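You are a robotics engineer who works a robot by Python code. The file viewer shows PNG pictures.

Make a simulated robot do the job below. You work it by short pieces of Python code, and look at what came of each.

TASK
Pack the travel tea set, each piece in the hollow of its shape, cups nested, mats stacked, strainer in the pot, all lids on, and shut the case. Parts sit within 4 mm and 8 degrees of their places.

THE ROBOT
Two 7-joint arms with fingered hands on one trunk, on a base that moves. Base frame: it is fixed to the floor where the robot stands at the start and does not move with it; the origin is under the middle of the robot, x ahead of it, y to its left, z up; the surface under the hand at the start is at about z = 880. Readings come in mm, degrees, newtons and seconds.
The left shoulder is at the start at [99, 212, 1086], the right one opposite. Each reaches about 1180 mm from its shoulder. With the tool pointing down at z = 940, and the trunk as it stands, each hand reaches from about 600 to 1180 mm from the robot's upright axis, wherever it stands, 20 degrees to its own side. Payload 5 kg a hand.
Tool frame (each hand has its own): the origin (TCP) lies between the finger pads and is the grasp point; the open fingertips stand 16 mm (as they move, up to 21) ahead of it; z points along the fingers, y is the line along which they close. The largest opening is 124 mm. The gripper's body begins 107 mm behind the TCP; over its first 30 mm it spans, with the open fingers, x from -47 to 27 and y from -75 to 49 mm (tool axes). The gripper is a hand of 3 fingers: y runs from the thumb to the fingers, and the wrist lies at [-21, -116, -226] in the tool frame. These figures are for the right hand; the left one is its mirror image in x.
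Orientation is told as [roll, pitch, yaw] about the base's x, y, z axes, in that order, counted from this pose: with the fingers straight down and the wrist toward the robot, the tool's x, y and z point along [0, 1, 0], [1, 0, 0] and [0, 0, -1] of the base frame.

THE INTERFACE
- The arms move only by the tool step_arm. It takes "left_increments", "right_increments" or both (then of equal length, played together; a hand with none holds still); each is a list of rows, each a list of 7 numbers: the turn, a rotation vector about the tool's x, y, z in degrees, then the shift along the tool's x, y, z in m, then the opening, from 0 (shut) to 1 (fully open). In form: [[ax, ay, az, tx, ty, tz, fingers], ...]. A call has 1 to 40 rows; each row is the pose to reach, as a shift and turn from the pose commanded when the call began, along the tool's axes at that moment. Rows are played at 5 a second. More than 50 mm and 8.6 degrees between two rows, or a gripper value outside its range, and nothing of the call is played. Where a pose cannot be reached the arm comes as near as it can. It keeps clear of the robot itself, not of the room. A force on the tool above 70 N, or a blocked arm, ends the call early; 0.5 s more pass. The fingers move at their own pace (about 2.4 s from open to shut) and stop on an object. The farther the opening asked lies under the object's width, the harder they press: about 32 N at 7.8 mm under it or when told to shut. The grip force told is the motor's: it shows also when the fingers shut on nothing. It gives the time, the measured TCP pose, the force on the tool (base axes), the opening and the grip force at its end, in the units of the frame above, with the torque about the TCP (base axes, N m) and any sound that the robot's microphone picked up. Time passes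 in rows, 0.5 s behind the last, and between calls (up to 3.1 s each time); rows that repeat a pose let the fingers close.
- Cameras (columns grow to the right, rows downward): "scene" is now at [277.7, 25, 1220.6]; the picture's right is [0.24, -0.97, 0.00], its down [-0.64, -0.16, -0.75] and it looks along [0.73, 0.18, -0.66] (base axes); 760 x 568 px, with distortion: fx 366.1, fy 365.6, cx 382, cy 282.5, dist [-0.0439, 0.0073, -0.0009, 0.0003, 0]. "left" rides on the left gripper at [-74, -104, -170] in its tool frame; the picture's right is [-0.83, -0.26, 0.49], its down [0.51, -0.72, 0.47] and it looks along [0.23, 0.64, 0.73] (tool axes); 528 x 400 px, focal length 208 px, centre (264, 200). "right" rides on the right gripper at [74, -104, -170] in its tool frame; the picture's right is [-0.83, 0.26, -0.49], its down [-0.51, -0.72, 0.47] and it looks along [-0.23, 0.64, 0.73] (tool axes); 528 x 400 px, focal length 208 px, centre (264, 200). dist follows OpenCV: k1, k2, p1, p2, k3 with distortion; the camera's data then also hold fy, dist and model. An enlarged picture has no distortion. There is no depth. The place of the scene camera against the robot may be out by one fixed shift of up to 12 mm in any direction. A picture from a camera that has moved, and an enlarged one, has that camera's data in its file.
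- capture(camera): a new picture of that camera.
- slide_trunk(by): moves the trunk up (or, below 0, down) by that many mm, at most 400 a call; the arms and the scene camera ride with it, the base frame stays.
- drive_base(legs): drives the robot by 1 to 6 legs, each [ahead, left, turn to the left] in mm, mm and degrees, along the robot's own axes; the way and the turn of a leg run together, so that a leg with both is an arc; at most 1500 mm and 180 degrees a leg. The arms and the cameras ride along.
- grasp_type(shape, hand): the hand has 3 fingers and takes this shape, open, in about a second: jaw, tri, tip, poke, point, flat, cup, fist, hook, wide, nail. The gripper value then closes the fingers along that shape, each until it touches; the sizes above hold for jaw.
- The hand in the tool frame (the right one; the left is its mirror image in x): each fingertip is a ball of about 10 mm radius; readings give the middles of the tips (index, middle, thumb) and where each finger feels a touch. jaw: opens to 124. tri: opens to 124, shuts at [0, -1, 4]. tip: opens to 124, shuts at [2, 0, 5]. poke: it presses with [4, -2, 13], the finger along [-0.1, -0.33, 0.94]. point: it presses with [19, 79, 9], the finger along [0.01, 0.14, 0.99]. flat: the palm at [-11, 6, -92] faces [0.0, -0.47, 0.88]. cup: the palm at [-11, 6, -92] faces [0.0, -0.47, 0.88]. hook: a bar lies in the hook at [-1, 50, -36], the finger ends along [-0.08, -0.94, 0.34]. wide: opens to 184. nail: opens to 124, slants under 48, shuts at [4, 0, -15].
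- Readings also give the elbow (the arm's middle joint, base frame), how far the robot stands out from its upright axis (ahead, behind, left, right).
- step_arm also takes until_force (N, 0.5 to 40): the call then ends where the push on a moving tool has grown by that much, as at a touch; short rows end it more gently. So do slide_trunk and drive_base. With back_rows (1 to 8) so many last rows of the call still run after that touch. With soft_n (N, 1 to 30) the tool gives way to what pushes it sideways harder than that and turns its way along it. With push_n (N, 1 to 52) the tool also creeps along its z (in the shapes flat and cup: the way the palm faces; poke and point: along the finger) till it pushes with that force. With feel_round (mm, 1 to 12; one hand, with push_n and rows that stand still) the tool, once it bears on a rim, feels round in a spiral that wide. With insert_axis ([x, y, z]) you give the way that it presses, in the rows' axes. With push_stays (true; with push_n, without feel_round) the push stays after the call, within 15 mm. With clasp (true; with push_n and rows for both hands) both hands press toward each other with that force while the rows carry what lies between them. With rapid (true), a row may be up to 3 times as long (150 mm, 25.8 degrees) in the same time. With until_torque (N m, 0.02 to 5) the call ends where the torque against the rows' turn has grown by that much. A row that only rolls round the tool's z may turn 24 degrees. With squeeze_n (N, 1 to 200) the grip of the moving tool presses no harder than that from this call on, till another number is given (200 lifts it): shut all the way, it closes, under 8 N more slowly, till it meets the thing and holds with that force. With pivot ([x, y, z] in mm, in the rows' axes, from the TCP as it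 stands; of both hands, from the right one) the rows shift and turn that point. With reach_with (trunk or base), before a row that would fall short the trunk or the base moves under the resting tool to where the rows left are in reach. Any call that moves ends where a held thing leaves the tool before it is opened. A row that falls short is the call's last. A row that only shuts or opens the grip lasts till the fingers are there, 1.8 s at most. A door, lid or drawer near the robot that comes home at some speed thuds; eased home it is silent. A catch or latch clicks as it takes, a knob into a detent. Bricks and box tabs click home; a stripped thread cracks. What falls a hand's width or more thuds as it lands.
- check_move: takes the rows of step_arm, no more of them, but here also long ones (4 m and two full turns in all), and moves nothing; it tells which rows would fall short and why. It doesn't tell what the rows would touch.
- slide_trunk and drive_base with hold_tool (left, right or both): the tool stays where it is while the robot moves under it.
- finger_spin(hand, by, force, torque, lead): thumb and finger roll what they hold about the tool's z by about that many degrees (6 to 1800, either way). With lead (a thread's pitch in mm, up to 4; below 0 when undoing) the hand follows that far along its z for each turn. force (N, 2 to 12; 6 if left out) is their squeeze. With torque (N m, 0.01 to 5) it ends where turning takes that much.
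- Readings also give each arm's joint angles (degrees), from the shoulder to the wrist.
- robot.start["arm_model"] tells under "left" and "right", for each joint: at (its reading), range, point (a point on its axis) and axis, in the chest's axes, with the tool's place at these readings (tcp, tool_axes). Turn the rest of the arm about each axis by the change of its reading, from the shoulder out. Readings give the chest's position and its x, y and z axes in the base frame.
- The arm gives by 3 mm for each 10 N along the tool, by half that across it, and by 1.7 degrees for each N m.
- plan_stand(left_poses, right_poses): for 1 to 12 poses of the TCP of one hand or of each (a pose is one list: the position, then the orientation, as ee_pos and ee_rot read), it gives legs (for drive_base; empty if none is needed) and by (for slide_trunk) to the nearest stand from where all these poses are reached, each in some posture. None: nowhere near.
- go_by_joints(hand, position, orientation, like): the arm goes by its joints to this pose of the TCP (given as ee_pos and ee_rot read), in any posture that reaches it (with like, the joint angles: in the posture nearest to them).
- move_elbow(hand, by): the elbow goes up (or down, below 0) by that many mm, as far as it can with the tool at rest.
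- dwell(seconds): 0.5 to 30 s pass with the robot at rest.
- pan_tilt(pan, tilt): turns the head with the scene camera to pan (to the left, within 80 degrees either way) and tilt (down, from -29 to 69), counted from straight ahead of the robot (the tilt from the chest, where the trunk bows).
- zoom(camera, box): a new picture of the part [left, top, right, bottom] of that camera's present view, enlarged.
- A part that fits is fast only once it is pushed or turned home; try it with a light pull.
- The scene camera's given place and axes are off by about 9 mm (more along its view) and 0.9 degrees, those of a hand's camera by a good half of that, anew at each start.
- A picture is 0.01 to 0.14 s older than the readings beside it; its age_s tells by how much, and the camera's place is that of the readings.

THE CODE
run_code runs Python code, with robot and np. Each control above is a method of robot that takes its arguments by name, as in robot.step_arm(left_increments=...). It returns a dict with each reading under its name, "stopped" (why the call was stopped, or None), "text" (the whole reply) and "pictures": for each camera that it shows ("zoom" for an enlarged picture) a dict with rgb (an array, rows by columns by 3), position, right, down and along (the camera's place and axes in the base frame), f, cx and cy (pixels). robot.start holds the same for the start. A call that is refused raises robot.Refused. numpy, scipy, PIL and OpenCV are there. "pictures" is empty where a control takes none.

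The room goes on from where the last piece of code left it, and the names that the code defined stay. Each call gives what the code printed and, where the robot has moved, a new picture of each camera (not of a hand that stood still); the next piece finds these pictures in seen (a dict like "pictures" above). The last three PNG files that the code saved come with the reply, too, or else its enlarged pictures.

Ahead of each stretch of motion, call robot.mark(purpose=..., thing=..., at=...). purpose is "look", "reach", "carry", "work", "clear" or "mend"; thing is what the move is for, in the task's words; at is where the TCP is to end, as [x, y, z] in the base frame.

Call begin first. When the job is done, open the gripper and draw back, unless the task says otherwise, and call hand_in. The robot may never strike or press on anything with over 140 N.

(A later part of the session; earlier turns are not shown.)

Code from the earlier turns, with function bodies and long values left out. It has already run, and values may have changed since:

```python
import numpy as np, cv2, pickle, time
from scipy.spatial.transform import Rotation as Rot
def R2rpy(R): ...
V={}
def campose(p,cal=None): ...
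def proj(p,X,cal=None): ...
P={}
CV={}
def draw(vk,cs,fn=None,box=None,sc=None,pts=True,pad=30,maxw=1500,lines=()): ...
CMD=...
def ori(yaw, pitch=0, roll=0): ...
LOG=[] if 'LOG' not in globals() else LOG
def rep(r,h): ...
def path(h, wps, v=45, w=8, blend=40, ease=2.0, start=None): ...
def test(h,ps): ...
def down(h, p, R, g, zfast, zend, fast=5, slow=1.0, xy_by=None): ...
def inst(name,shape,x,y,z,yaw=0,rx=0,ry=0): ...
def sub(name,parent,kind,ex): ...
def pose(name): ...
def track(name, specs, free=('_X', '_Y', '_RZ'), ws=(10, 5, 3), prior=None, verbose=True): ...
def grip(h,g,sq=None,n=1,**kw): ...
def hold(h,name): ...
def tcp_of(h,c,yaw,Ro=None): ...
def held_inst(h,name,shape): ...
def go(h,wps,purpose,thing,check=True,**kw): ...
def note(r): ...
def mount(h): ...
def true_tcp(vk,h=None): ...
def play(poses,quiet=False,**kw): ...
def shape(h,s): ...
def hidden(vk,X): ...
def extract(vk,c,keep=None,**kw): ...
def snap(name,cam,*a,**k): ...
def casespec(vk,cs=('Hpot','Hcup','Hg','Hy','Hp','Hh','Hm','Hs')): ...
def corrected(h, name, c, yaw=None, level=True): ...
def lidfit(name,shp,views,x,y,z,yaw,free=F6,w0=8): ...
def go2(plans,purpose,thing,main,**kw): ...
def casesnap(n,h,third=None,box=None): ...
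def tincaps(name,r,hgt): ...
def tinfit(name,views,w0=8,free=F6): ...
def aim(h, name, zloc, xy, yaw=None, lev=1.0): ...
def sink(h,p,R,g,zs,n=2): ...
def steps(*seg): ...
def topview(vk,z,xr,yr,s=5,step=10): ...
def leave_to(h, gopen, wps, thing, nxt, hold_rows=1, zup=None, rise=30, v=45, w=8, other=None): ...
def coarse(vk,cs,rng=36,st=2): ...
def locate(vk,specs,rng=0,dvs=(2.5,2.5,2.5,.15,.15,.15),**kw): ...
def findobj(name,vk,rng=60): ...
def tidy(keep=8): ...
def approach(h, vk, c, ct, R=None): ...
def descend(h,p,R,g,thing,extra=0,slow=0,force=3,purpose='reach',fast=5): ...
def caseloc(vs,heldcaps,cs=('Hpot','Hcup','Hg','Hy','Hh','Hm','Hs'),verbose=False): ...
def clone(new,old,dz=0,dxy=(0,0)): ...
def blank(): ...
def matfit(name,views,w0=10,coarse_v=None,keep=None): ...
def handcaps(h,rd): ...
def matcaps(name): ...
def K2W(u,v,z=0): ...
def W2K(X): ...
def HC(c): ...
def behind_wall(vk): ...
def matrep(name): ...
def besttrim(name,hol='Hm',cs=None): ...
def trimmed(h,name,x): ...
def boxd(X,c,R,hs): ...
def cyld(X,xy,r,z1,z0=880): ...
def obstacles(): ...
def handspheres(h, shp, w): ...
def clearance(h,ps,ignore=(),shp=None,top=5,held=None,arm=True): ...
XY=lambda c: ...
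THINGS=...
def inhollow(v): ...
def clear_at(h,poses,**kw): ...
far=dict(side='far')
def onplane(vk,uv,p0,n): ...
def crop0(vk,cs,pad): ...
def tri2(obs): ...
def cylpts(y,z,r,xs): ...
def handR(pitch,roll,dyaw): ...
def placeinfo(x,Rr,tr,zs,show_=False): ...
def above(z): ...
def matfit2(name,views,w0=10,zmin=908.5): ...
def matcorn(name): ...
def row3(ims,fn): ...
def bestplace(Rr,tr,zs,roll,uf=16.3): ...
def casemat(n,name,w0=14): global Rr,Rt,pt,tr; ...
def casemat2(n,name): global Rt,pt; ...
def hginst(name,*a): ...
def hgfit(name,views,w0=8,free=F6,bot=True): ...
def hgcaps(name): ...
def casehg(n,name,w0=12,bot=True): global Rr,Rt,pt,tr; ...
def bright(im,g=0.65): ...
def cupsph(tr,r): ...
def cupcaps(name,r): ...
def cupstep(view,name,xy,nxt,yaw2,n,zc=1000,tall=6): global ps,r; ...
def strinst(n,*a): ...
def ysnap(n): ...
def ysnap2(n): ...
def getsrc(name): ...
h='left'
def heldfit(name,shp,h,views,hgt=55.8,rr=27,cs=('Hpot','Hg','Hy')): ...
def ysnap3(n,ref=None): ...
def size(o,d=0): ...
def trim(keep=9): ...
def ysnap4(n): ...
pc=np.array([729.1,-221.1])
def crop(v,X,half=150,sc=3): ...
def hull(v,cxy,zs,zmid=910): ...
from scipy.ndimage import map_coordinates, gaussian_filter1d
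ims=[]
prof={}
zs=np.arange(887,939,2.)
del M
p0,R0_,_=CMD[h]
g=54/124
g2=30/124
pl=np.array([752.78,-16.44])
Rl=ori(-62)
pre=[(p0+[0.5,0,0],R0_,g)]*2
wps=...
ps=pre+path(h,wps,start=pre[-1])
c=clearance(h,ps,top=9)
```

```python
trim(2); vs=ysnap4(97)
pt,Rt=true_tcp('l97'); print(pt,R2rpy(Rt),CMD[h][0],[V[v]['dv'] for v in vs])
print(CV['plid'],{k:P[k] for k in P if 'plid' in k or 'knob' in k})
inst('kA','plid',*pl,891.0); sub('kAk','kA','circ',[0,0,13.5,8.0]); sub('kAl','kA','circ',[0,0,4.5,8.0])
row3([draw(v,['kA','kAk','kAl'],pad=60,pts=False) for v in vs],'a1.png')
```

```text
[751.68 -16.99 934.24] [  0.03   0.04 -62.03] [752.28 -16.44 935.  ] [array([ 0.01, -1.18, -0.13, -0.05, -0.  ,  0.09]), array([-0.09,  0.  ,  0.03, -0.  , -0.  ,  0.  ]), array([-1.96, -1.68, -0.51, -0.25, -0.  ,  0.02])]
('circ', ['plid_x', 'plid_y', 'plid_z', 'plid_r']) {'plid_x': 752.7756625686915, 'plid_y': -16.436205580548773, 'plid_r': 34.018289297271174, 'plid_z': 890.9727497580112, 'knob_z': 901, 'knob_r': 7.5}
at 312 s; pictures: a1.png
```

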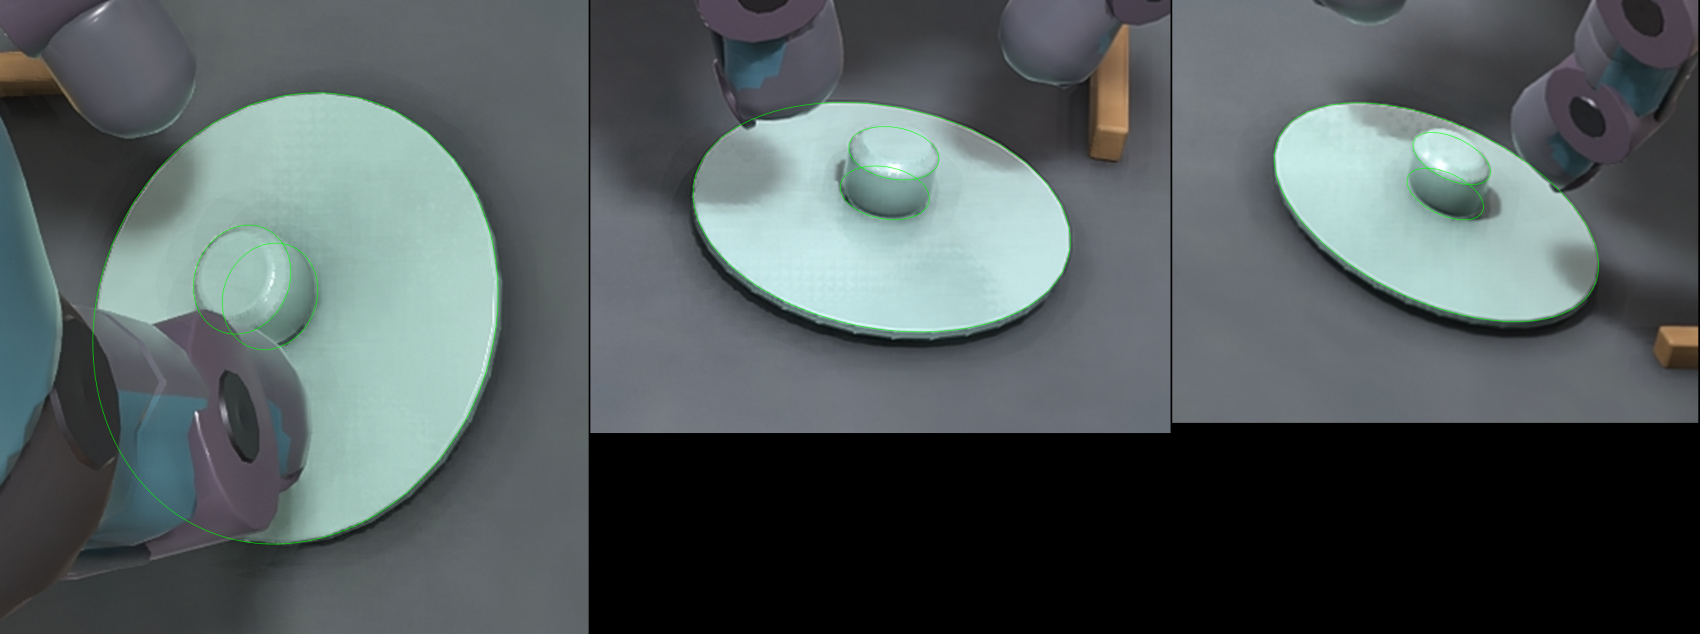

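```python
g3=24/124
p,R=approach(h,'l97',np.r_[pl,904.5],[-0.8,-0.85,4.5],ori(-62)); print(p,R2rpy(R))
r=descend(h,p,R,g3,'pot lid',extra=3,slow=2,force=2)
print(CMD[h][0],r['left_elbow'])
trim(2); vs=ysnap4(98)
pt,Rt=true_tcp('l98'); print(pt,R2rpy(Rt),Rt.T@(np.r_[pl,904.5]-pt))
row3([draw(v,['kA','kAk','kAl'],pad=60,pts=False) for v in vs],'a1.png')
```

```text
[754.49 -16.27 909.76] [ -0.03  -0.04 -61.97]
t=315.6 stop=stopped in row 13 (left hand): the force on the tool changed by as much as was asked; the commanded pose now lies on the row's line, as far along as the tool got | left pos [755.3 -16.5 909.1] rot [  0.   -0.1 -62. ] F [ 0.1 -0.9  1.6] T [-0.07  0.01  0.01] w 23.2 gf 12.0
    left_fingertips: [[-2.4, 14.9, 3.7], [13.5, -4.0, -61.0], [0.2, -15.8, 1.1]]
    left_touch: [[-3.5, 10.7, 8.2], -, [0.4, -9.3, 4.4]]
    left joints allow a turn about the tool's z of: [170.0, -170.0]
    stopped in row 13 (left hand): the force on the tool changed by as much as was asked; the commanded pose now lies on the row's line, as far along as the tool got
    off cmd [ 0.81 -0.23  0.  ] [-0.04 -0.05 -0.03]
[754.49 -16.27 909.1 ] [498.4, 460.6, 1014.3]
[754.62 -16.51 909.29] [  0.04  -0.19 -61.8 ] [-1.59 -0.95  4.79]
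at 316 s; pictures: scene, left, a1.png
```

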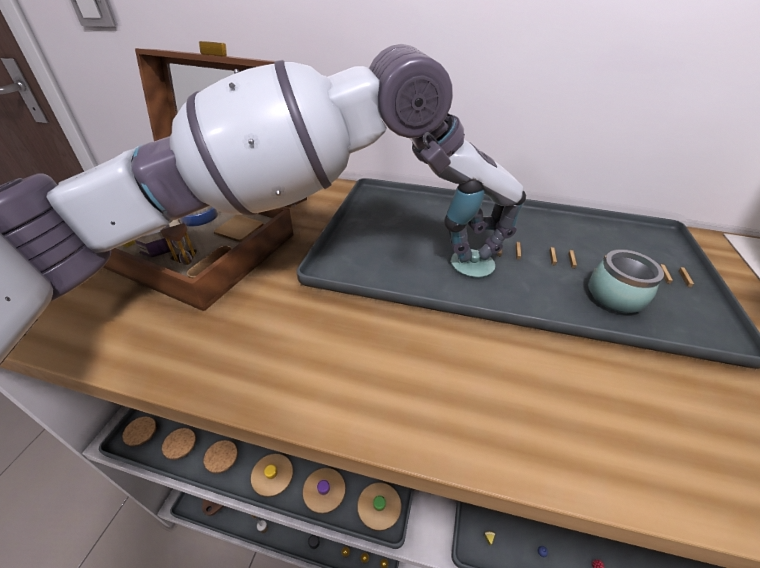

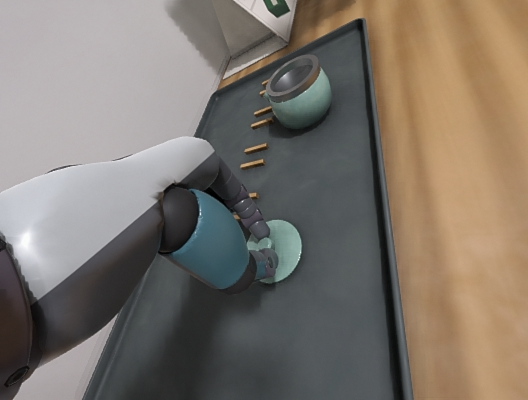

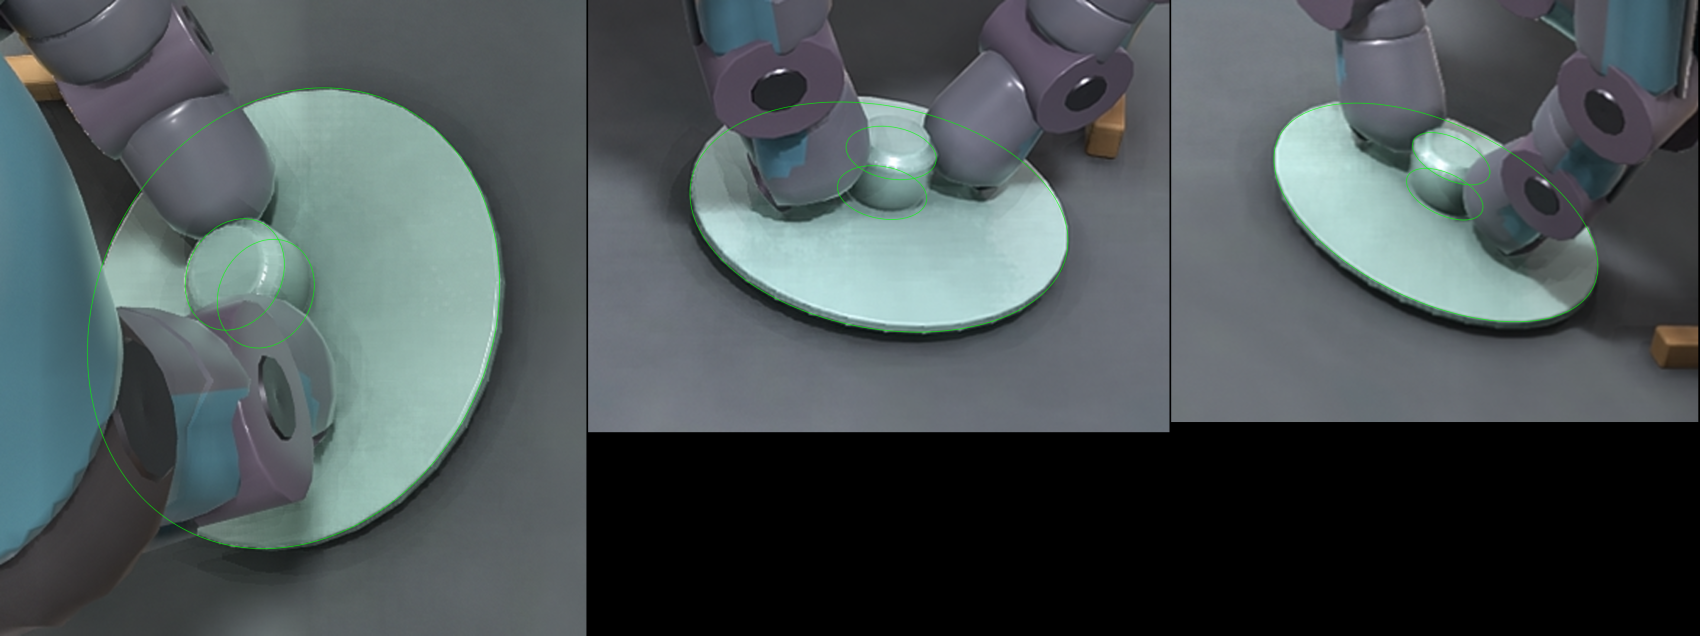

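```python
V['s98']['dv']=V['s97']['dv'].copy(); V['r98']['dv']=V['r97']['dv'].copy(); V['l98']['dv']=V['l97']['dv'].copy()
locate('l98',{'sC':{}},dvs=(1,1,1,.05,.05,.05),verbose=False) if False else None
def plidfit(name,views,x,y,z,w0=8,free=('_X','_Y','_Z','_RX','_RY'),rx=0,ry=0):
    inst(name,'plid',x,y,z,0,rx,ry); sub(name+'k',name,'circ',[0,0,13.5,8.0]); sub(name+'l',name,'circ',[0,0,4.5,8.0])
    track(name,{(v,name):dict(thr=2) for v in views},free=free,ws=(w0,4,3))
plidfit('kB',vs,*pl,891.5)
print(r['text'])
row3([draw(v,['kB','kBk'],pad=60,pts=True) for v in vs],'a1.png')
```

```text
kB [753.49 -16.49 891.12   0.24  -0.47   0.  ] sd {'_X': 0.08, '_Y': 0.05, '_Z': 0.1, '_RX': 0.2, '_RY': 0.21} ('l98', 'kB') 83 med 0.46 mad 0.70 | ('s98', 'kB') 105 med -0.11 mad 0.36 | ('r98', 'kB') 104 med 0.06 mad 0.31 | 
time: 315.6
left_ee_pos: [755.3, -16.5, 909.1]
left_ee_rot: [0.0, -0.1, -62.0]
left_ft_force: [0.1, -0.9, 1.6]
left_wrist_torque: [-0.07, 0.01, 0.01]
left_gripper_width: 23.2
left_grasp_force: 12.0
left_shape: tip
left_fingertips: [[-2.4, 14.9, 3.7], [13.5, -4.0, -61.0], [0.2, -15.8, 1.1]]
left_touch: [[-3.5, 10.7, 8.2], -, [0.4, -9.3, 4.4]]
left_joint angles: [112.7, 35.3, -67.6, 102.2, 81.3, -69.4, 1.7]
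left_elbow: [498.4, 460.6, 1014.3]
right_ee_pos: [626.1, -440.3, 1060.1]
right_ee_rot: [0.0, 0.1, 35.0]
right_ft_force: [0.6, 0.4, -0.2]
right_wrist_torque: [-0.01, 0.0, -0.01]
right_gripper_width: 82.8
right_grasp_force: 0.1
right_shape: tri
right_fingertips: [[12.8, 49.8, 5.0], [-11.9, 49.3, 4.7], [0.8, -51.6, 3.5]]
right_joint angles: [133.4, 85.4, -73.5, 111.6, 104.1, -75.4, -6.4]
right_elbow: [169.5, -686.2, 1114.6]
left joints allow a turn about the tool's z of: [170.0, -170.0]
trunk travel left (down, up): [-283.0, 280.0]
robot x, y, heading: [-0.3, 1.5, -0.1]
stands out: [807.0, 296.0, 551.0, 764.0]
chest position: [81.9, -0.6, 1106.2]
chest axes: [[0.8114, 0.0, -0.5845], [-0.0001, 1.0, -0.0001], [0.5845, 0.0001, 0.8114]]
head pan, tilt: [14.2, 41.1]
stopped in row 13 (left hand): the force on the tool changed by as much as was asked; the commanded pose now lies on the row's line, as far along as the tool got
at 316 s; pictures: a1.png
```

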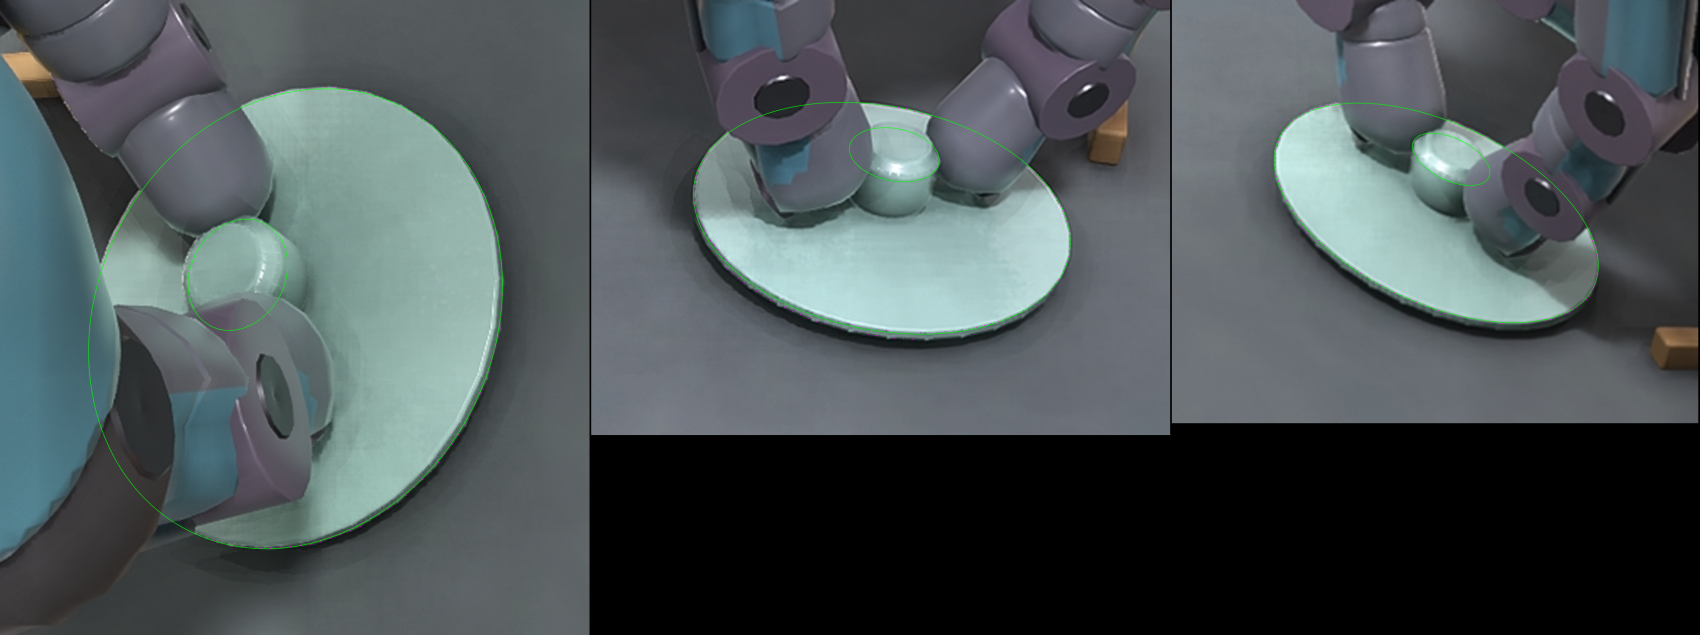

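```python
r=grip(h,0,8)
p0,R0_,_=CMD[h]
robot.mark(purpose='carry',thing='pot lid',at=[float(a) for a in p0+[0,0,14]])
r=play({h:[(p0+[0,0,dz],R0_,0) for dz in (2,7,14)]})
def ysnap5(n):
    trim(2); snap('l%d'%n,'left',[170,40,480,400],5); snap('s%d'%n,'scene',[400,140,690,320],5); snap('r%d'%n,'right',[130,50,260,180],6)
    return ['l%d'%n,'s%d'%n,'r%d'%n]
vs=ysnap5(99)
for v in vs: V[v]['dv']=V[v[0]+'97']['dv'].copy()
plidfit('kC',vs,753.5,-16.5,904.5,w0=12)
pt,Rt=true_tcp('l99'); print(pt,R2rpy(Rt),Rt.T@(pose('kC')[:3]-pt))
row3([draw(v,['kC','kCk'],pad=60,pts=True) for v in vs],'a1.png')
```

```text
t=316.3 stop=None | left pos [755.1 -16.5 909.4] rot [  0.   0. -62.] F [0.5 0.8 2.3] T [-0.03  0.01  0.02] w 18.1 gf 8.4
    left_mean force: [0.36, 0.54, 2.15]
    left_fingertips: [[-3.1, 15.8, 3.7], [11.5, -4.0, -70.1], [-0.5, -15.7, 2.7]]
    left_touch: [[-4.9, 10.9, 8.1], -, [0.1, -6.5, 5.3]]
    right_mean force: [0.0, 0.07, -0.05]
    left joints allow a turn about the tool's z of: [170.0, -170.0]
    off cmd [ 0.61 -0.23  0.3 ] [ 0.04 -0.01 -0.03]
t=317.7 stop=stopped in row 3 (left hand): the held thing left the tool; the commanded pose is now the measured one | left pos [753.9 -15.  922.6] rot [  0.   0. -62.] F [ 0.3 -0.4 -0.9] T [0.02 0.   0.01] w 2.0 gf 0.0
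    left_fingertips: [[-3.6, 12.1, 5.2], [11.8, -3.9, -56.8], [0.0, -10.8, 4.2]]
    left joints allow a turn about the tool's z of: [170.0, -170.0]
    stopped in row 3 (left hand): the held thing left the tool; the commanded pose is now the measured one
    off cmd [0. 0. 0.] [0. 0. 0.]
kC [752.67 -17.13 904.52  -3.61   2.38   0.  ] sd {'_X': 0.15, '_Y': 0.06, '_Z': 0.19, '_RX': 0.33, '_RY': 0.38} ('l99', 'kC') 10 med -0.16 mad 1.29 | ('s99', 'kC') 15 med -0.11 mad 0.95 | ('r99', 'kC') 6 med -0.16 mad 0.37 | 
[755.02 -15.27 923.43] [  0.1   -0.07 -62.03] [-2.99  0.52 18.9 ]
at 318 s; pictures: scene, left, a1.png
```

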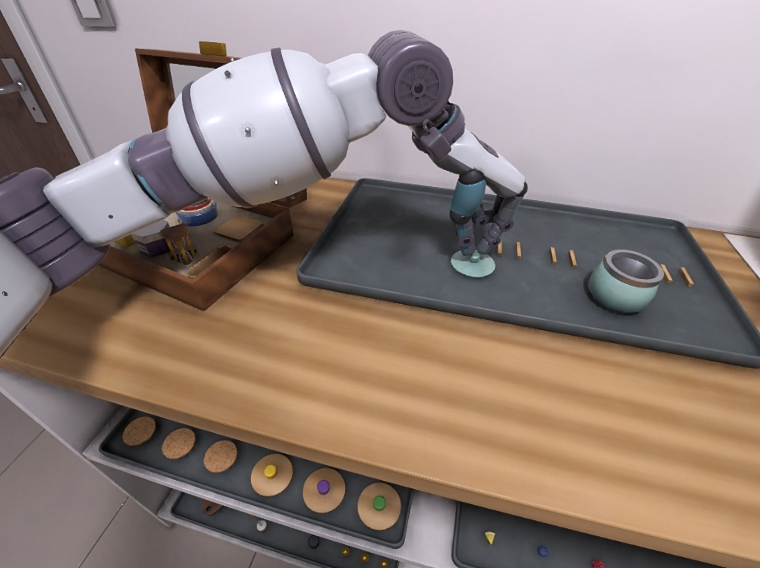

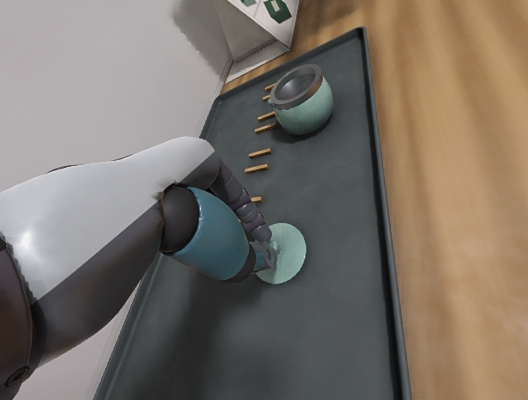

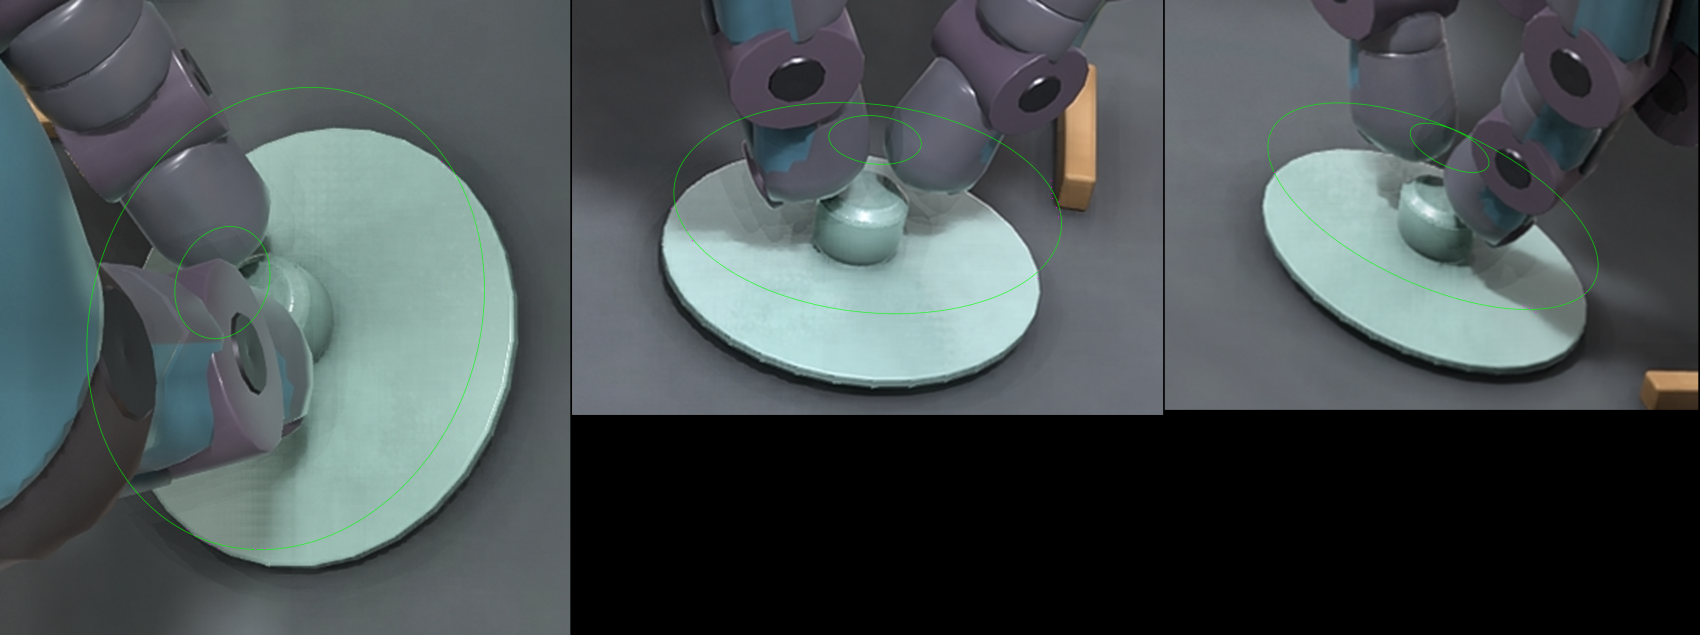

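```python
for d in LOG:
    for hh in ('left','right'):
        if d.get(hh+'_shape')=='nail' and d.get(hh+'_touch'):
            print(round(d['time'],1),hh,d[hh+'_ee_pos'],d[hh+'_ee_rot'],'w',d[hh+'_gripper_width'],'gf',d[hh+'_grasp_force'],'F',d[hh+'_ft_force'],d[hh+'_fingertips'][0],d[hh+'_fingertips'][2],d[hh+'_touch'][0],d[hh+'_touch'][2])
print(P['mat_a'])
plidfit('kC',vs,753.2,-16.5,891,w0=8)
row3([crop(v,np.r_[pose('kC')[:2],901],60,5) for v in vs],'a1.png')
```

```text
84.6 right [855.1, -329.3, 886.5] [-0.1, 0.0, -0.2] w 52.6 gf 0.0 F [-0.2, -1.0, 0.9] [1.6, 36.1, -11.1] [1.8, -36.7, -11.9] [5.8, 32.0, -1.9] None
86.0 right [856.6, -329.8, 886.3] [-0.1, -0.2, -0.1] w 51.4 gf 4.5 F [-0.1, -0.2, 9.4] [2.8, 34.1, -12.2] [1.2, -36.4, -13.5] [3.4, 29.0, -6.4] [2.2, -28.5, -5.9]
86.7 right [856.6, -329.9, 886.4] [-0.1, -0.2, -0.1] w 51.4 gf 4.9 F [-0.3, 0.2, 7.8] [2.8, 34.1, -12.2] [1.2, -36.4, -13.5] [3.9, 29.0, -6.6] [2.3, -28.4, -5.8]
88.4 right [856.7, -329.4, 896.5] [-0.3, -0.1, -0.1] w 51.4 gf 12.3 F [0.0, 0.1, -0.1] [2.8, 34.1, -12.2] [3.5, -35.2, -13.5] [-3.5, 29.3, -3.6] [-1.6, -29.5, -2.2]
94.1 right [721.9, 361.8, 925.8] [0.0, 0.0, 78.8] w 51.3 gf 13.0 F [0.0, 0.0, -0.1] [2.8, 34.1, -12.2] [2.6, -34.9, -13.7] [-4.2, 29.6, -2.7] [-2.3, -28.8, -2.2]
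95.2 right [726.9, 361.3, 922.8] [0.0, -0.2, 79.7] w 51.4 gf 12.9 F [-0.4, -1.0, -0.4] [2.8, 34.1, -12.2] [1.8, -35.3, -13.1] [-3.8, 29.4, -2.5] [-4.0, -28.8, -1.7]
97.1 right [724.8, 362.5, 920.8] [-0.1, 0.0, 79.1] w 57.5 gf 0.0 F [1.4, 2.6, 2.3] [2.1, 36.7, -6.4] [-2.3, -37.8, -8.0] None [-2.8, -54.9, -8.9]
101.2 right [735.6, 396.1, 911.1] [-0.1, 0.0, 79.1] w 57.1 gf 0.0 F [0.2, -0.2, 0.4] [2.3, 37.9, -7.6] [2.7, -39.3, -9.1] None [-2.7, -35.4, 4.2]
102.8 right [727.0, 399.0, 908.7] [-0.1, 0.0, 79.1] w 57.3 gf 0.0 F [-0.7, 0.7, 0.7] [2.3, 37.9, -7.6] [1.5, -40.1, -9.4] None [-3.2, -36.1, 5.3]
115.1 right [920.9, -30.8, 890.5] [-10.1, 0.1, 86.8] w 55.2 gf 0.0 F [-0.1, 0.2, 1.3] [1.2, 38.3, -8.3] [1.4, -39.1, -9.8] [6.1, 34.6, 3.4] None
116.5 right [924.0, -30.3, 887.4] [-10.1, 0.2, 86.8] w 50.4 gf 12.9 F [-0.7, 0.1, 5.9] [3.3, 34.1, -12.8] [2.3, -35.4, -13.5] [-2.3, 29.2, -3.1] [0.5, -29.3, -4.3]
118.4 right [922.7, -28.9, 905.5] [-10.2, 0.1, 86.9] w 50.8 gf 13.0 F [0.1, 0.0, -0.8] [3.3, 34.1, -12.8] [2.9, -35.0, -13.0] [-3.4, 28.5, -3.7] [-1.9, -29.2, -1.4]
122.2 right [725.1, 360.8, 928.8] [-10.0, 8.0, 79.3] w 50.9 gf 13.1 F [0.1, -0.6, 0.0] [3.1, 33.7, -12.2] [2.9, -35.0, -13.0] [-4.0, 28.5, -3.0] [-2.4, -28.7, -2.3]
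123.5 right [727.1, 360.2, 925.4] [-17.9, 7.8, 77.7] w 50.9 gf 12.7 F [-0.3, 0.1, 0.1] [3.1, 33.7, -12.2] [2.9, -35.0, -13.0] [-3.9, 29.6, -3.1] [-1.5, -29.4, -1.4]
125.1 right [727.9, 361.8, 912.4] [-18.2, 7.4, 77.1] w 50.8 gf 13.4 F [0.2, -0.2, 1.0] [3.1, 33.7, -12.2] [1.9, -35.2, -12.8] [-2.6, 28.8, -2.3] [-4.4, -28.8, -1.8]
133.8 right [711.5, -330.5, 902.2] [-10.0, 0.1, -25.2] w 69.3 gf 7.4 F [-1.3, 0.4, 4.9] [0.8, 31.2, 1.6] [1.1, -33.1, 1.2] [3.0, 29.5, 9.0] [2.4, -29.7, 8.0]
134.8 right [711.7, -330.5, 902.3] [-10.0, 0.1, -25.2] w 70.0 gf 7.6 F [0.6, -0.5, 1.4] [1.5, 33.9, 1.9] [0.1, -36.2, 1.9] [1.7, 28.0, 9.0] [3.7, -35.4, 12.8]
139.7 right [711.4, -334.2, 890.1] [-9.9, 0.0, -25.6] w 55.3 gf 0.0 F [0.4, -0.5, 1.7] [2.4, 37.7, -7.9] [1.6, -39.0, -9.8] [5.8, 35.1, 2.8] None
140.9 right [710.9, -334.6, 887.0] [-9.9, 0.1, -25.6] w 50.8 gf 12.2 F [-0.7, 0.7, 6.9] [3.0, 34.5, -11.9] [2.0, -34.6, -12.3] [-1.5, 29.5, -3.9] [1.0, -28.6, -3.7]
142.8 right [710.1, -334.9, 905.0] [-10.0, 0.1, -25.6] w 51.5 gf 12.8 F [-0.2, -0.3, 0.1] [3.0, 34.5, -11.9] [2.5, -35.2, -12.9] [-4.4, 29.1, -2.6] [-2.3, -28.4, -0.9]
147.6 right [725.6, 361.9, 927.0] [-17.9, 7.7, 77.6] w 51.2 gf 13.4 F [0.7, -0.1, -0.4] [3.0, 34.5, -11.9] [3.1, -34.6, -13.2] [-4.4, 29.3, -3.3] [-2.4, -29.3, -1.7]
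149.3 right [721.6, 363.2, 914.1] [-11.4, 7.0, 78.1] w 51.2 gf 13.0 F [1.2, 1.1, 2.0] [3.0, 34.5, -11.9] [1.9, -33.9, -12.5] [-4.0, 29.0, -3.2] [-2.4, -32.8, -2.3]
156.6 right [951.7, 186.6, 936.4] [-14.7, 0.0, 92.2] w 26.1 gf 7.9 F [-0.4, 0.4, -0.2] [4.8, 21.6, -15.1] [2.8, -25.1, -16.9] [5.6, 15.0, -15.1] [3.1, -16.4, -17.6]
160.6 right [638.8, 407.9, 963.4] [-15.1, -1.1, 108.6] w 25.3 gf 8.0 F [-0.2, 0.7, 0.0] [4.8, 21.6, -15.1] [3.0, -25.1, -15.9] [4.5, 14.7, -14.4] [3.0, -16.0, -16.1]
162.1 right [638.5, 409.9, 958.5] [-15.1, -0.7, 107.7] w 25.2 gf 8.5 F [0.6, -0.5, 0.5] [4.8, 21.6, -15.1] [3.0, -25.1, -15.9] [3.9, 15.0, -15.0] [3.4, -15.8, -16.1]
163.7 right [637.5, 407.2, 957.7] [-15.1, -0.7, 107.7] w 25.3 gf 7.9 F [0.3, 0.8, 0.1] [4.8, 21.6, -15.1] [3.0, -25.1, -15.9] [4.8, 15.0, -15.4] [4.2, -15.6, -16.0]
164.4 right [637.3, 407.5, 959.4] [-15.1, -0.7, 107.7] w 25.2 gf 8.0 F [-0.1, 0.5, -0.6] [4.8, 21.6, -15.1] [3.0, -25.1, -15.9] [4.0, 14.9, -14.7] [3.5, -15.8, -15.8]
167.5 right [636.9, 407.1, 937.4] [-15.1, -0.7, 107.7] w 25.2 gf 7.7 F [-0.4, 0.9, 1.2] [4.8, 21.6, -15.1] [3.0, -25.1, -15.9] [5.1, 15.5, -14.8] [2.9, -15.5, -16.5]
177.0 right [864.7, 189.3, 888.7] [14.2, 0.8, -20.7] w 55.6 gf 0.1 F [0.8, -0.3, 0.0] [2.4, 37.2, -7.9] [2.2, -37.9, -11.0] [-5.2, 34.8, 1.6] None
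178.2 right [866.1, 189.6, 886.8] [14.3, 0.9, -20.6] w 50.7 gf 13.4 F [0.1, 0.1, 4.1] [2.7, 33.8, -13.0] [2.8, -35.1, -12.7] [-2.9, 28.5, -4.4] [-1.8, -30.4, -2.9]
179.9 right [866.2, 190.5, 905.3] [14.3, 0.8, -20.6] w 50.7 gf 13.4 F [-0.6, 0.0, -0.4] [2.7, 33.8, -13.0] [2.2, -34.9, -12.6] [-2.6, 28.3, -4.1] [-1.4, -28.9, -2.6]
183.9 right [721.3, 362.5, 921.8] [-1.9, 2.2, 76.7] w 50.7 gf 12.6 F [0.7, 0.7, 0.0] [2.7, 33.8, -13.0] [2.2, -34.9, -12.6] [-3.2, 28.7, -4.5] [-2.7, -29.4, -2.0]
185.3 right [720.7, 363.3, 918.5] [-1.9, 0.8, 78.4] w 50.7 gf 13.2 F [0.1, 0.8, 0.4] [2.7, 33.8, -13.0] [2.2, -34.9, -12.6] [-3.2, 29.4, -4.2] [-2.8, -30.6, -2.2]
186.4 right [718.8, 364.6, 917.4] [-2.1, 3.4, 77.9] w 50.8 gf 13.1 F [-0.2, 0.0, -0.9] [2.7, 33.8, -13.0] [2.5, -34.9, -13.9] [-3.2, 29.3, -4.1] [-3.5, -28.6, -2.3]
29.08485413962332
kC [753.33 -16.66 890.86  -0.04  -0.19   0.  ] sd {'_X': 0.09, '_Y': 0.05, '_Z': 0.09, '_RX': 0.15, '_RY': 0.18} ('l99', 'kC') 87 med -0.18 mad 0.88 | ('s99', 'kC') 114 med -0.06 mad 0.12 | ('r99', 'kC') 119 med -0.02 mad 0.24 | 
l99 456 984
s99 312 556
r99 186 131
at 318 s; pictures: a1.png
```

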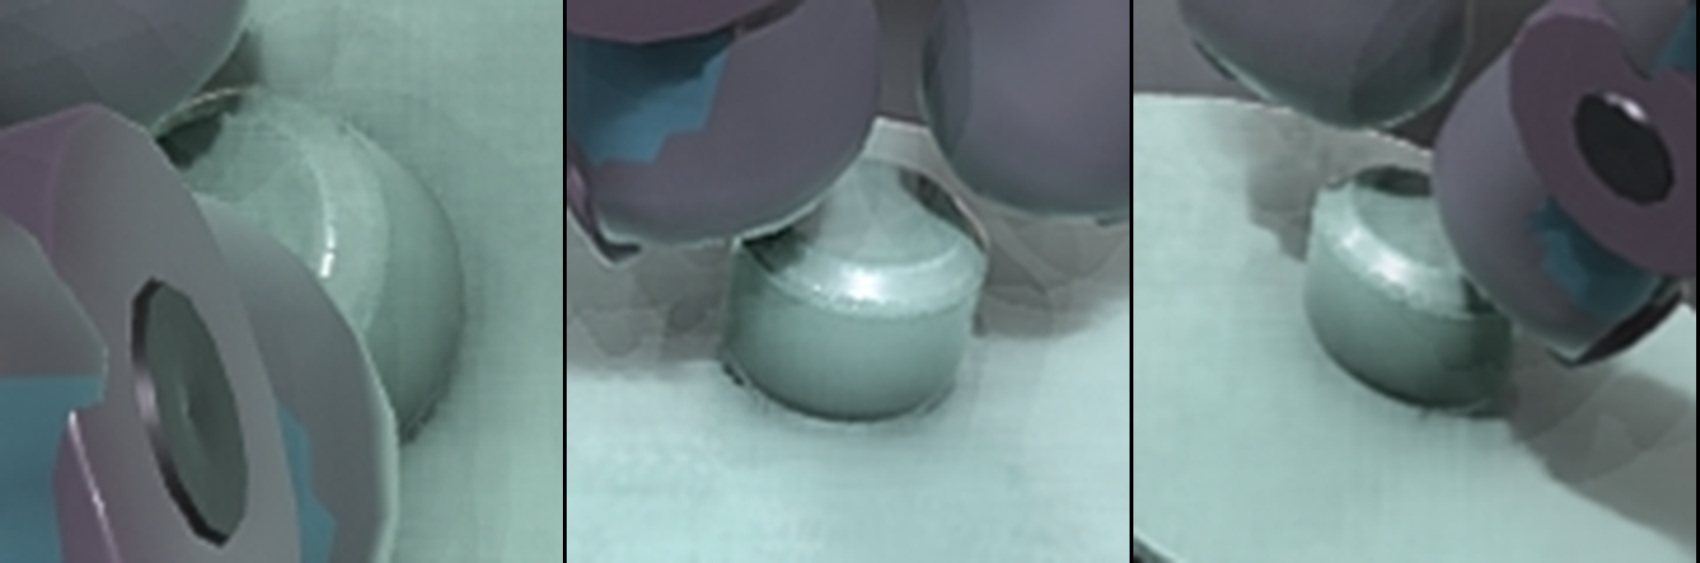

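```python
pl=pose('kC')[:2]
robot.mark(purpose='mend',thing='pot lid',at=[float(pl[0]),float(pl[1]),891.])
pt,Rt=true_tcp('l99'); off=CMD[h][0]-pt; print('cmd-true',off)
r=shape(h,'nail'); print(CMD[h])
Rn=ori(-62); g=27/124
pn=np.r_[pl,908]-Rn@[-3.8,-0.6,0]+[0.2,0.2,0]
p0=CMD[h][0]
ps=[(p0+(pn-p0)*f,Rn,g) for f in (0.02,0.06,0.14,0.26,0.42,0.6,0.78,0.92,1)]
r=play({h:ps})
vs=ysnap5(100)
for v in vs: V[v]['dv']=V[v[0]+'97']['dv'].copy()
locate('l100',{'kC':{},'sC':far},rng=10,dvs=(2.5,2.5,2.5,.1,.1,.1),verbose=False)
pt,Rt=true_tcp('l100'); print(pt,R2rpy(Rt),Rt.T@(np.r_[pl,904.5]-pt))
row3([draw(v,['kC','kCk'],pad=90,pts=False) for v in vs],'a1.png')
```

```text
cmd-true [-1.12  0.27 -0.83]
t=318.6 stop=None | left pos [754.  -14.9 922.6] rot [  0.   0. -62.] F [-0.6  0.1 -1.3] T [-0.01  0.    0.01] w 109.7 gf 0.0
    left_fingertips: [[0.1, 70.1, 2.9], [11.8, -3.9, -56.8], [0.3, -69.6, 3.4]]
[array([753.9, -15. , 922.6]), array([[ 0.88,  0.47,  0.  ],
       [ 0.47, -0.88,  0.  ],
       [ 0.  ,  0.  , -1.  ]]), 1]
t=323.2 stop=None | left pos [758.7 -14.4 908.3] rot [  0.   0. -62.] F [ 0.3  0.5 -0.4] T [ 0.    0.01 -0.01] w 28.2 gf 0.0
    left_fingertips: [[-3.4, 24.0, -14.0], [13.5, -4.6, -56.7], [-3.3, -25.4, -16.8]]
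    left joints allow a turn about the tool's z of: [170.0, -170.0]
    off cmd [1.53 0.8  0.3 ] [0. 0. 0.]
[757.76 -14.79 907.91] [  0.05  -0.07 -62.05] [-4.78 -0.43  3.4 ]
at 323 s; pictures: scene, left, a1.png
```

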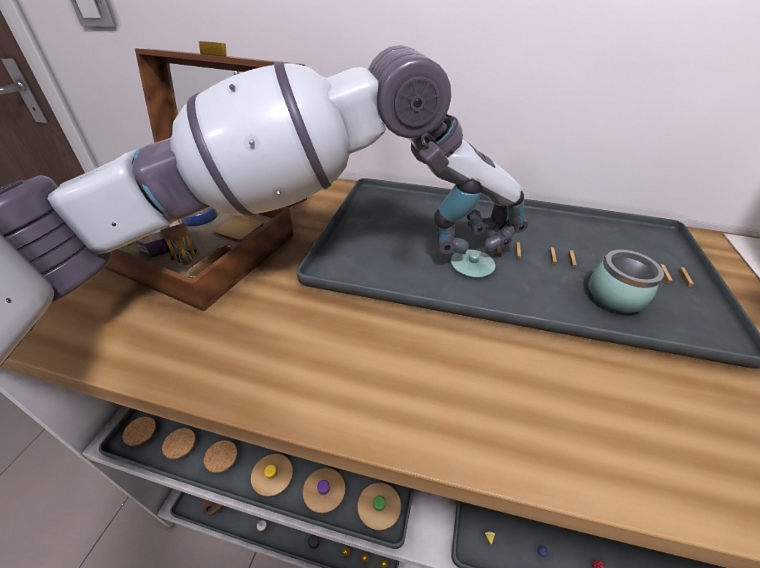

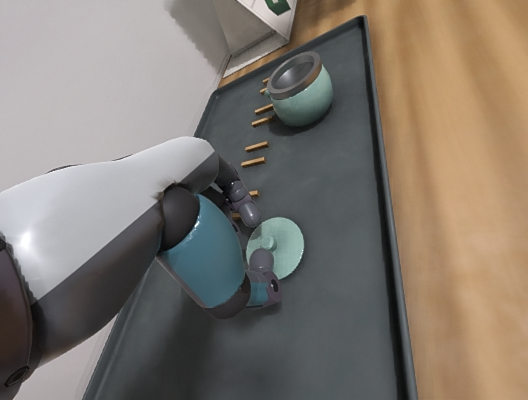

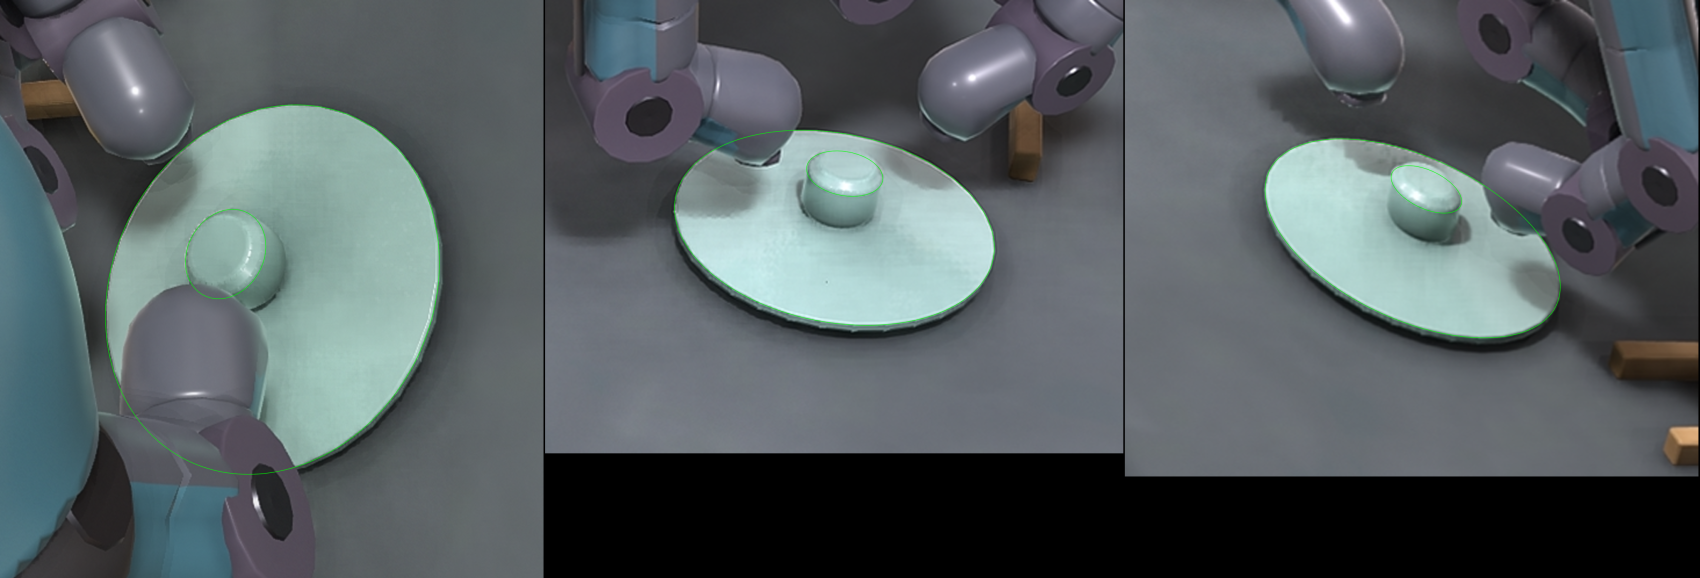

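```python
Rn2=ori(-62)@Rot.from_rotvec([-1.5,0,0],degrees=True).as_matrix()
p,R=approach(h,'l100',np.r_[pl,904.5],[-3.5,-0.7,-13.5],Rn2); print(p,R2rpy(R))
r=descend(h,p,R,g,'pot lid',extra=3,slow=2,force=2.2,purpose='mend')
print(CMD[h][0],r['left_elbow'])
vs=ysnap5(101)
for v in vs: V[v]['dv']=V[v[0]+'97']['dv'].copy()
locate('l101',{'kC':{},'sC':far},rng=10,dvs=(2.5,2.5,2.5,.1,.1,.1),verbose=False)
pt,Rt=true_tcp('l101'); print(pt,R2rpy(Rt),Rt.T@(np.r_[pl,904.5]-pt))
row3([draw(v,['kC','kCk'],pad=30,pts=False) for v in vs],'a1.png')
```

```text
[756.33 -16.35 891.11] [ -0.05  -1.43 -61.95]
t=325.8 stop=None | left pos [757.7 -15.9 890.8] rot [  0.1  -1.4 -62. ] F [-0.5  0.1  0.8] T [-0.01  0.01  0.02] w 28.2 gf 0.0
    left_fingertips: [[-3.4, 24.0, -14.0], [13.5, -4.6, -56.7], [-2.8, -23.6, -16.4]]
    left_touch: [-, -, [-0.8, -17.2, -6.1]]
    left joints allow a turn about the tool's z of: [170.0, -170.0]
    off cmd [1.37 0.45 2.69] [ 0.1  -0.12 -0.05]
[756.33 -16.35 888.11] [492.1, 466.7, 1000.9]
[757.29 -16.51 888.95] [  0.22  -1.43 -62.07] [ -3.5   -1.34 -15.6 ]
at 326 s; pictures: scene, left, a1.png
```

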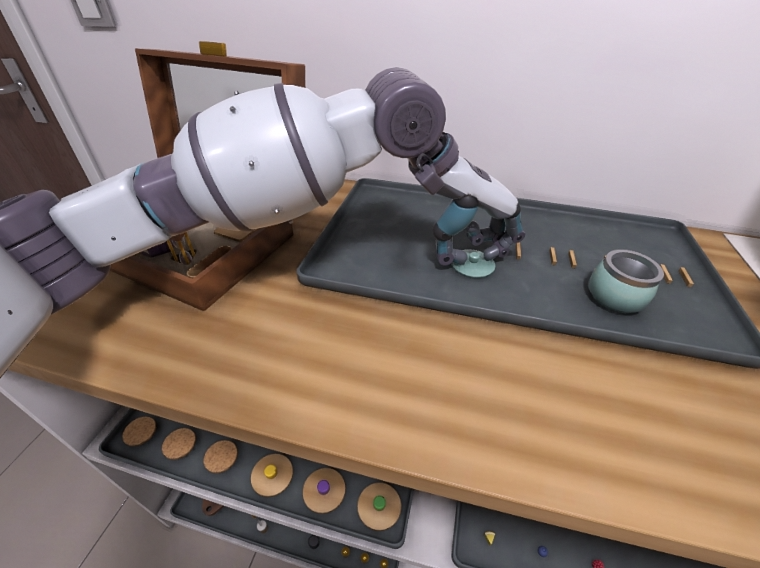

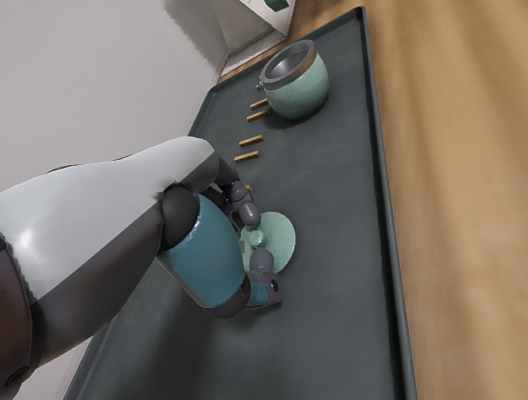

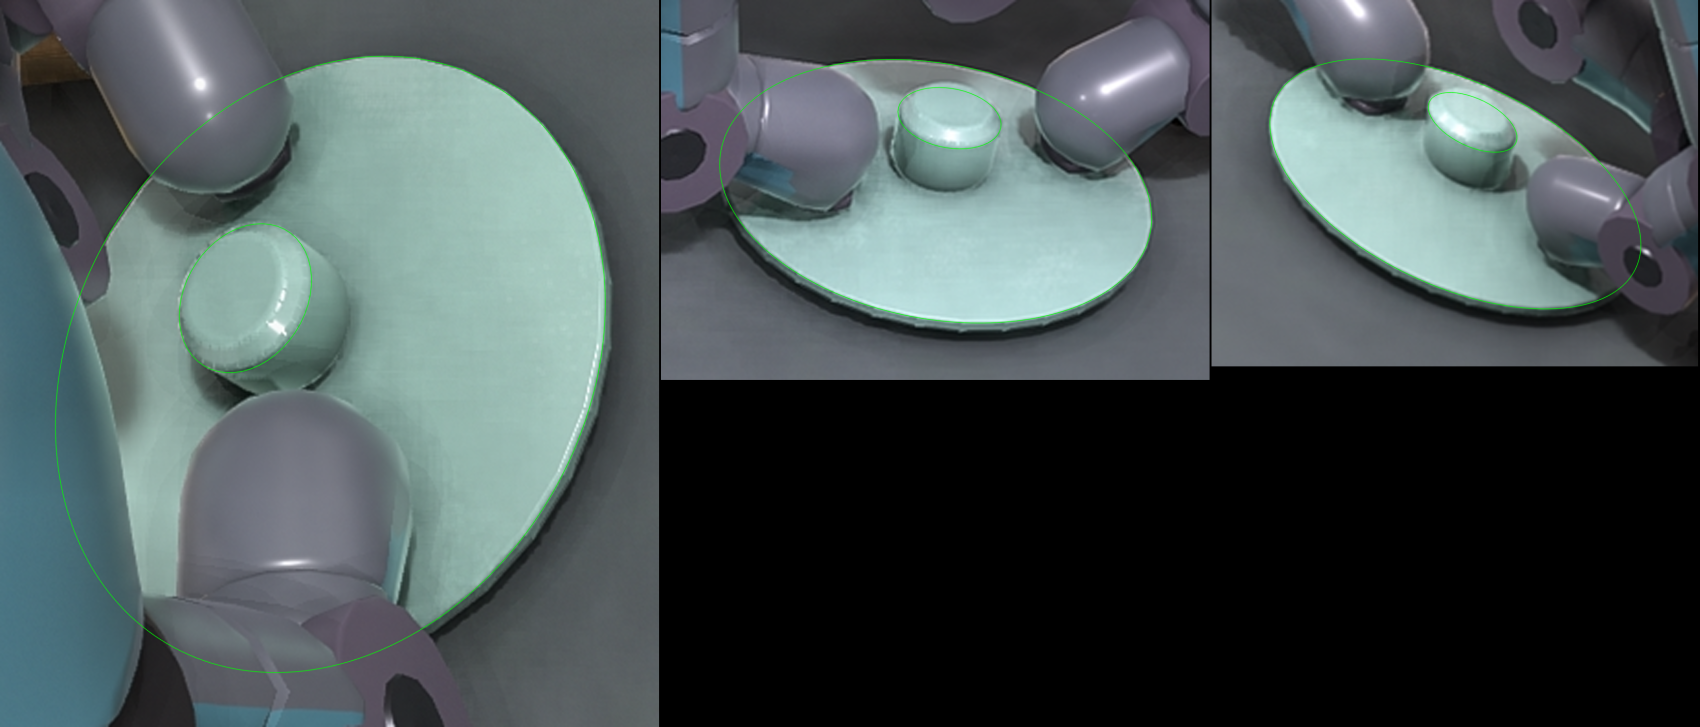

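```python
r=grip(h,0,8)
p0,R0_,_=CMD[h]
if r['left_grasp_force']>5:
    robot.mark(purpose='carry',thing='pot lid',at=[float(a) for a in p0+[0,0,11]])
    r=play({h:[(p0+[0,0,dz],R0_,0) for dz in (1.5,5,11)]})
vs=ysnap5(102)
for v in vs: V[v]['dv']=V[v[0]+'97']['dv'].copy()
plidfit('kD',vs,*pl,891+9.5,w0=14)
pt,Rt=true_tcp('l102'); print(pt,R2rpy(Rt),Rt.T@(pose('kD')[:3]-pt))
row3([draw(v,['kD','kDk'],pad=40,pts=True) for v in vs],'a1.png')
```

```text
t=326.5 stop=None | left pos [757.7 -16.3 891.3] rot [  0.1  -1.4 -62. ] F [ 0.  -0.5  1.6] T [-0.01  0.01  0.02] w 19.4 gf 0.0
    left_mean force: [-0.24, -0.22, 1.6]
    left_fingertips: [[-4.8, 17.4, -14.0], [13.5, -4.6, -56.7], [-2.9, -20.1, -16.7]]
    left_touch: [[-10.5, 11.4, -5.3], -, [-1.8, -10.0, -14.1]]
    right_mean force: [-0.32, 0.13, -0.31]
    left joints allow a turn about the tool's z of: [170.0, -170.0]
    off cmd [1.37 0.05 3.19] [ 0.1  -0.12 -0.05]
kD [752.91 -17.27 900.69  -0.23   1.47   0.  ] sd {'_X': 0.1, '_Y': 0.09, '_Z': 0.12, '_RX': 0.21, '_RY': 0.22} ('l102', 'kD') 5 med -0.22 mad 0.22 | ('s102', 'kD') 22 med 0.96 mad 1.52 | ('r102', 'kD') 17 med -0.01 mad 1.00 | 
[756.64 -16.99 890.05] [  0.24  -1.45 -62.1 ] [ -3.38  -1.23 -10.69]
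at 327 s; pictures: scene, left, a1.png
```

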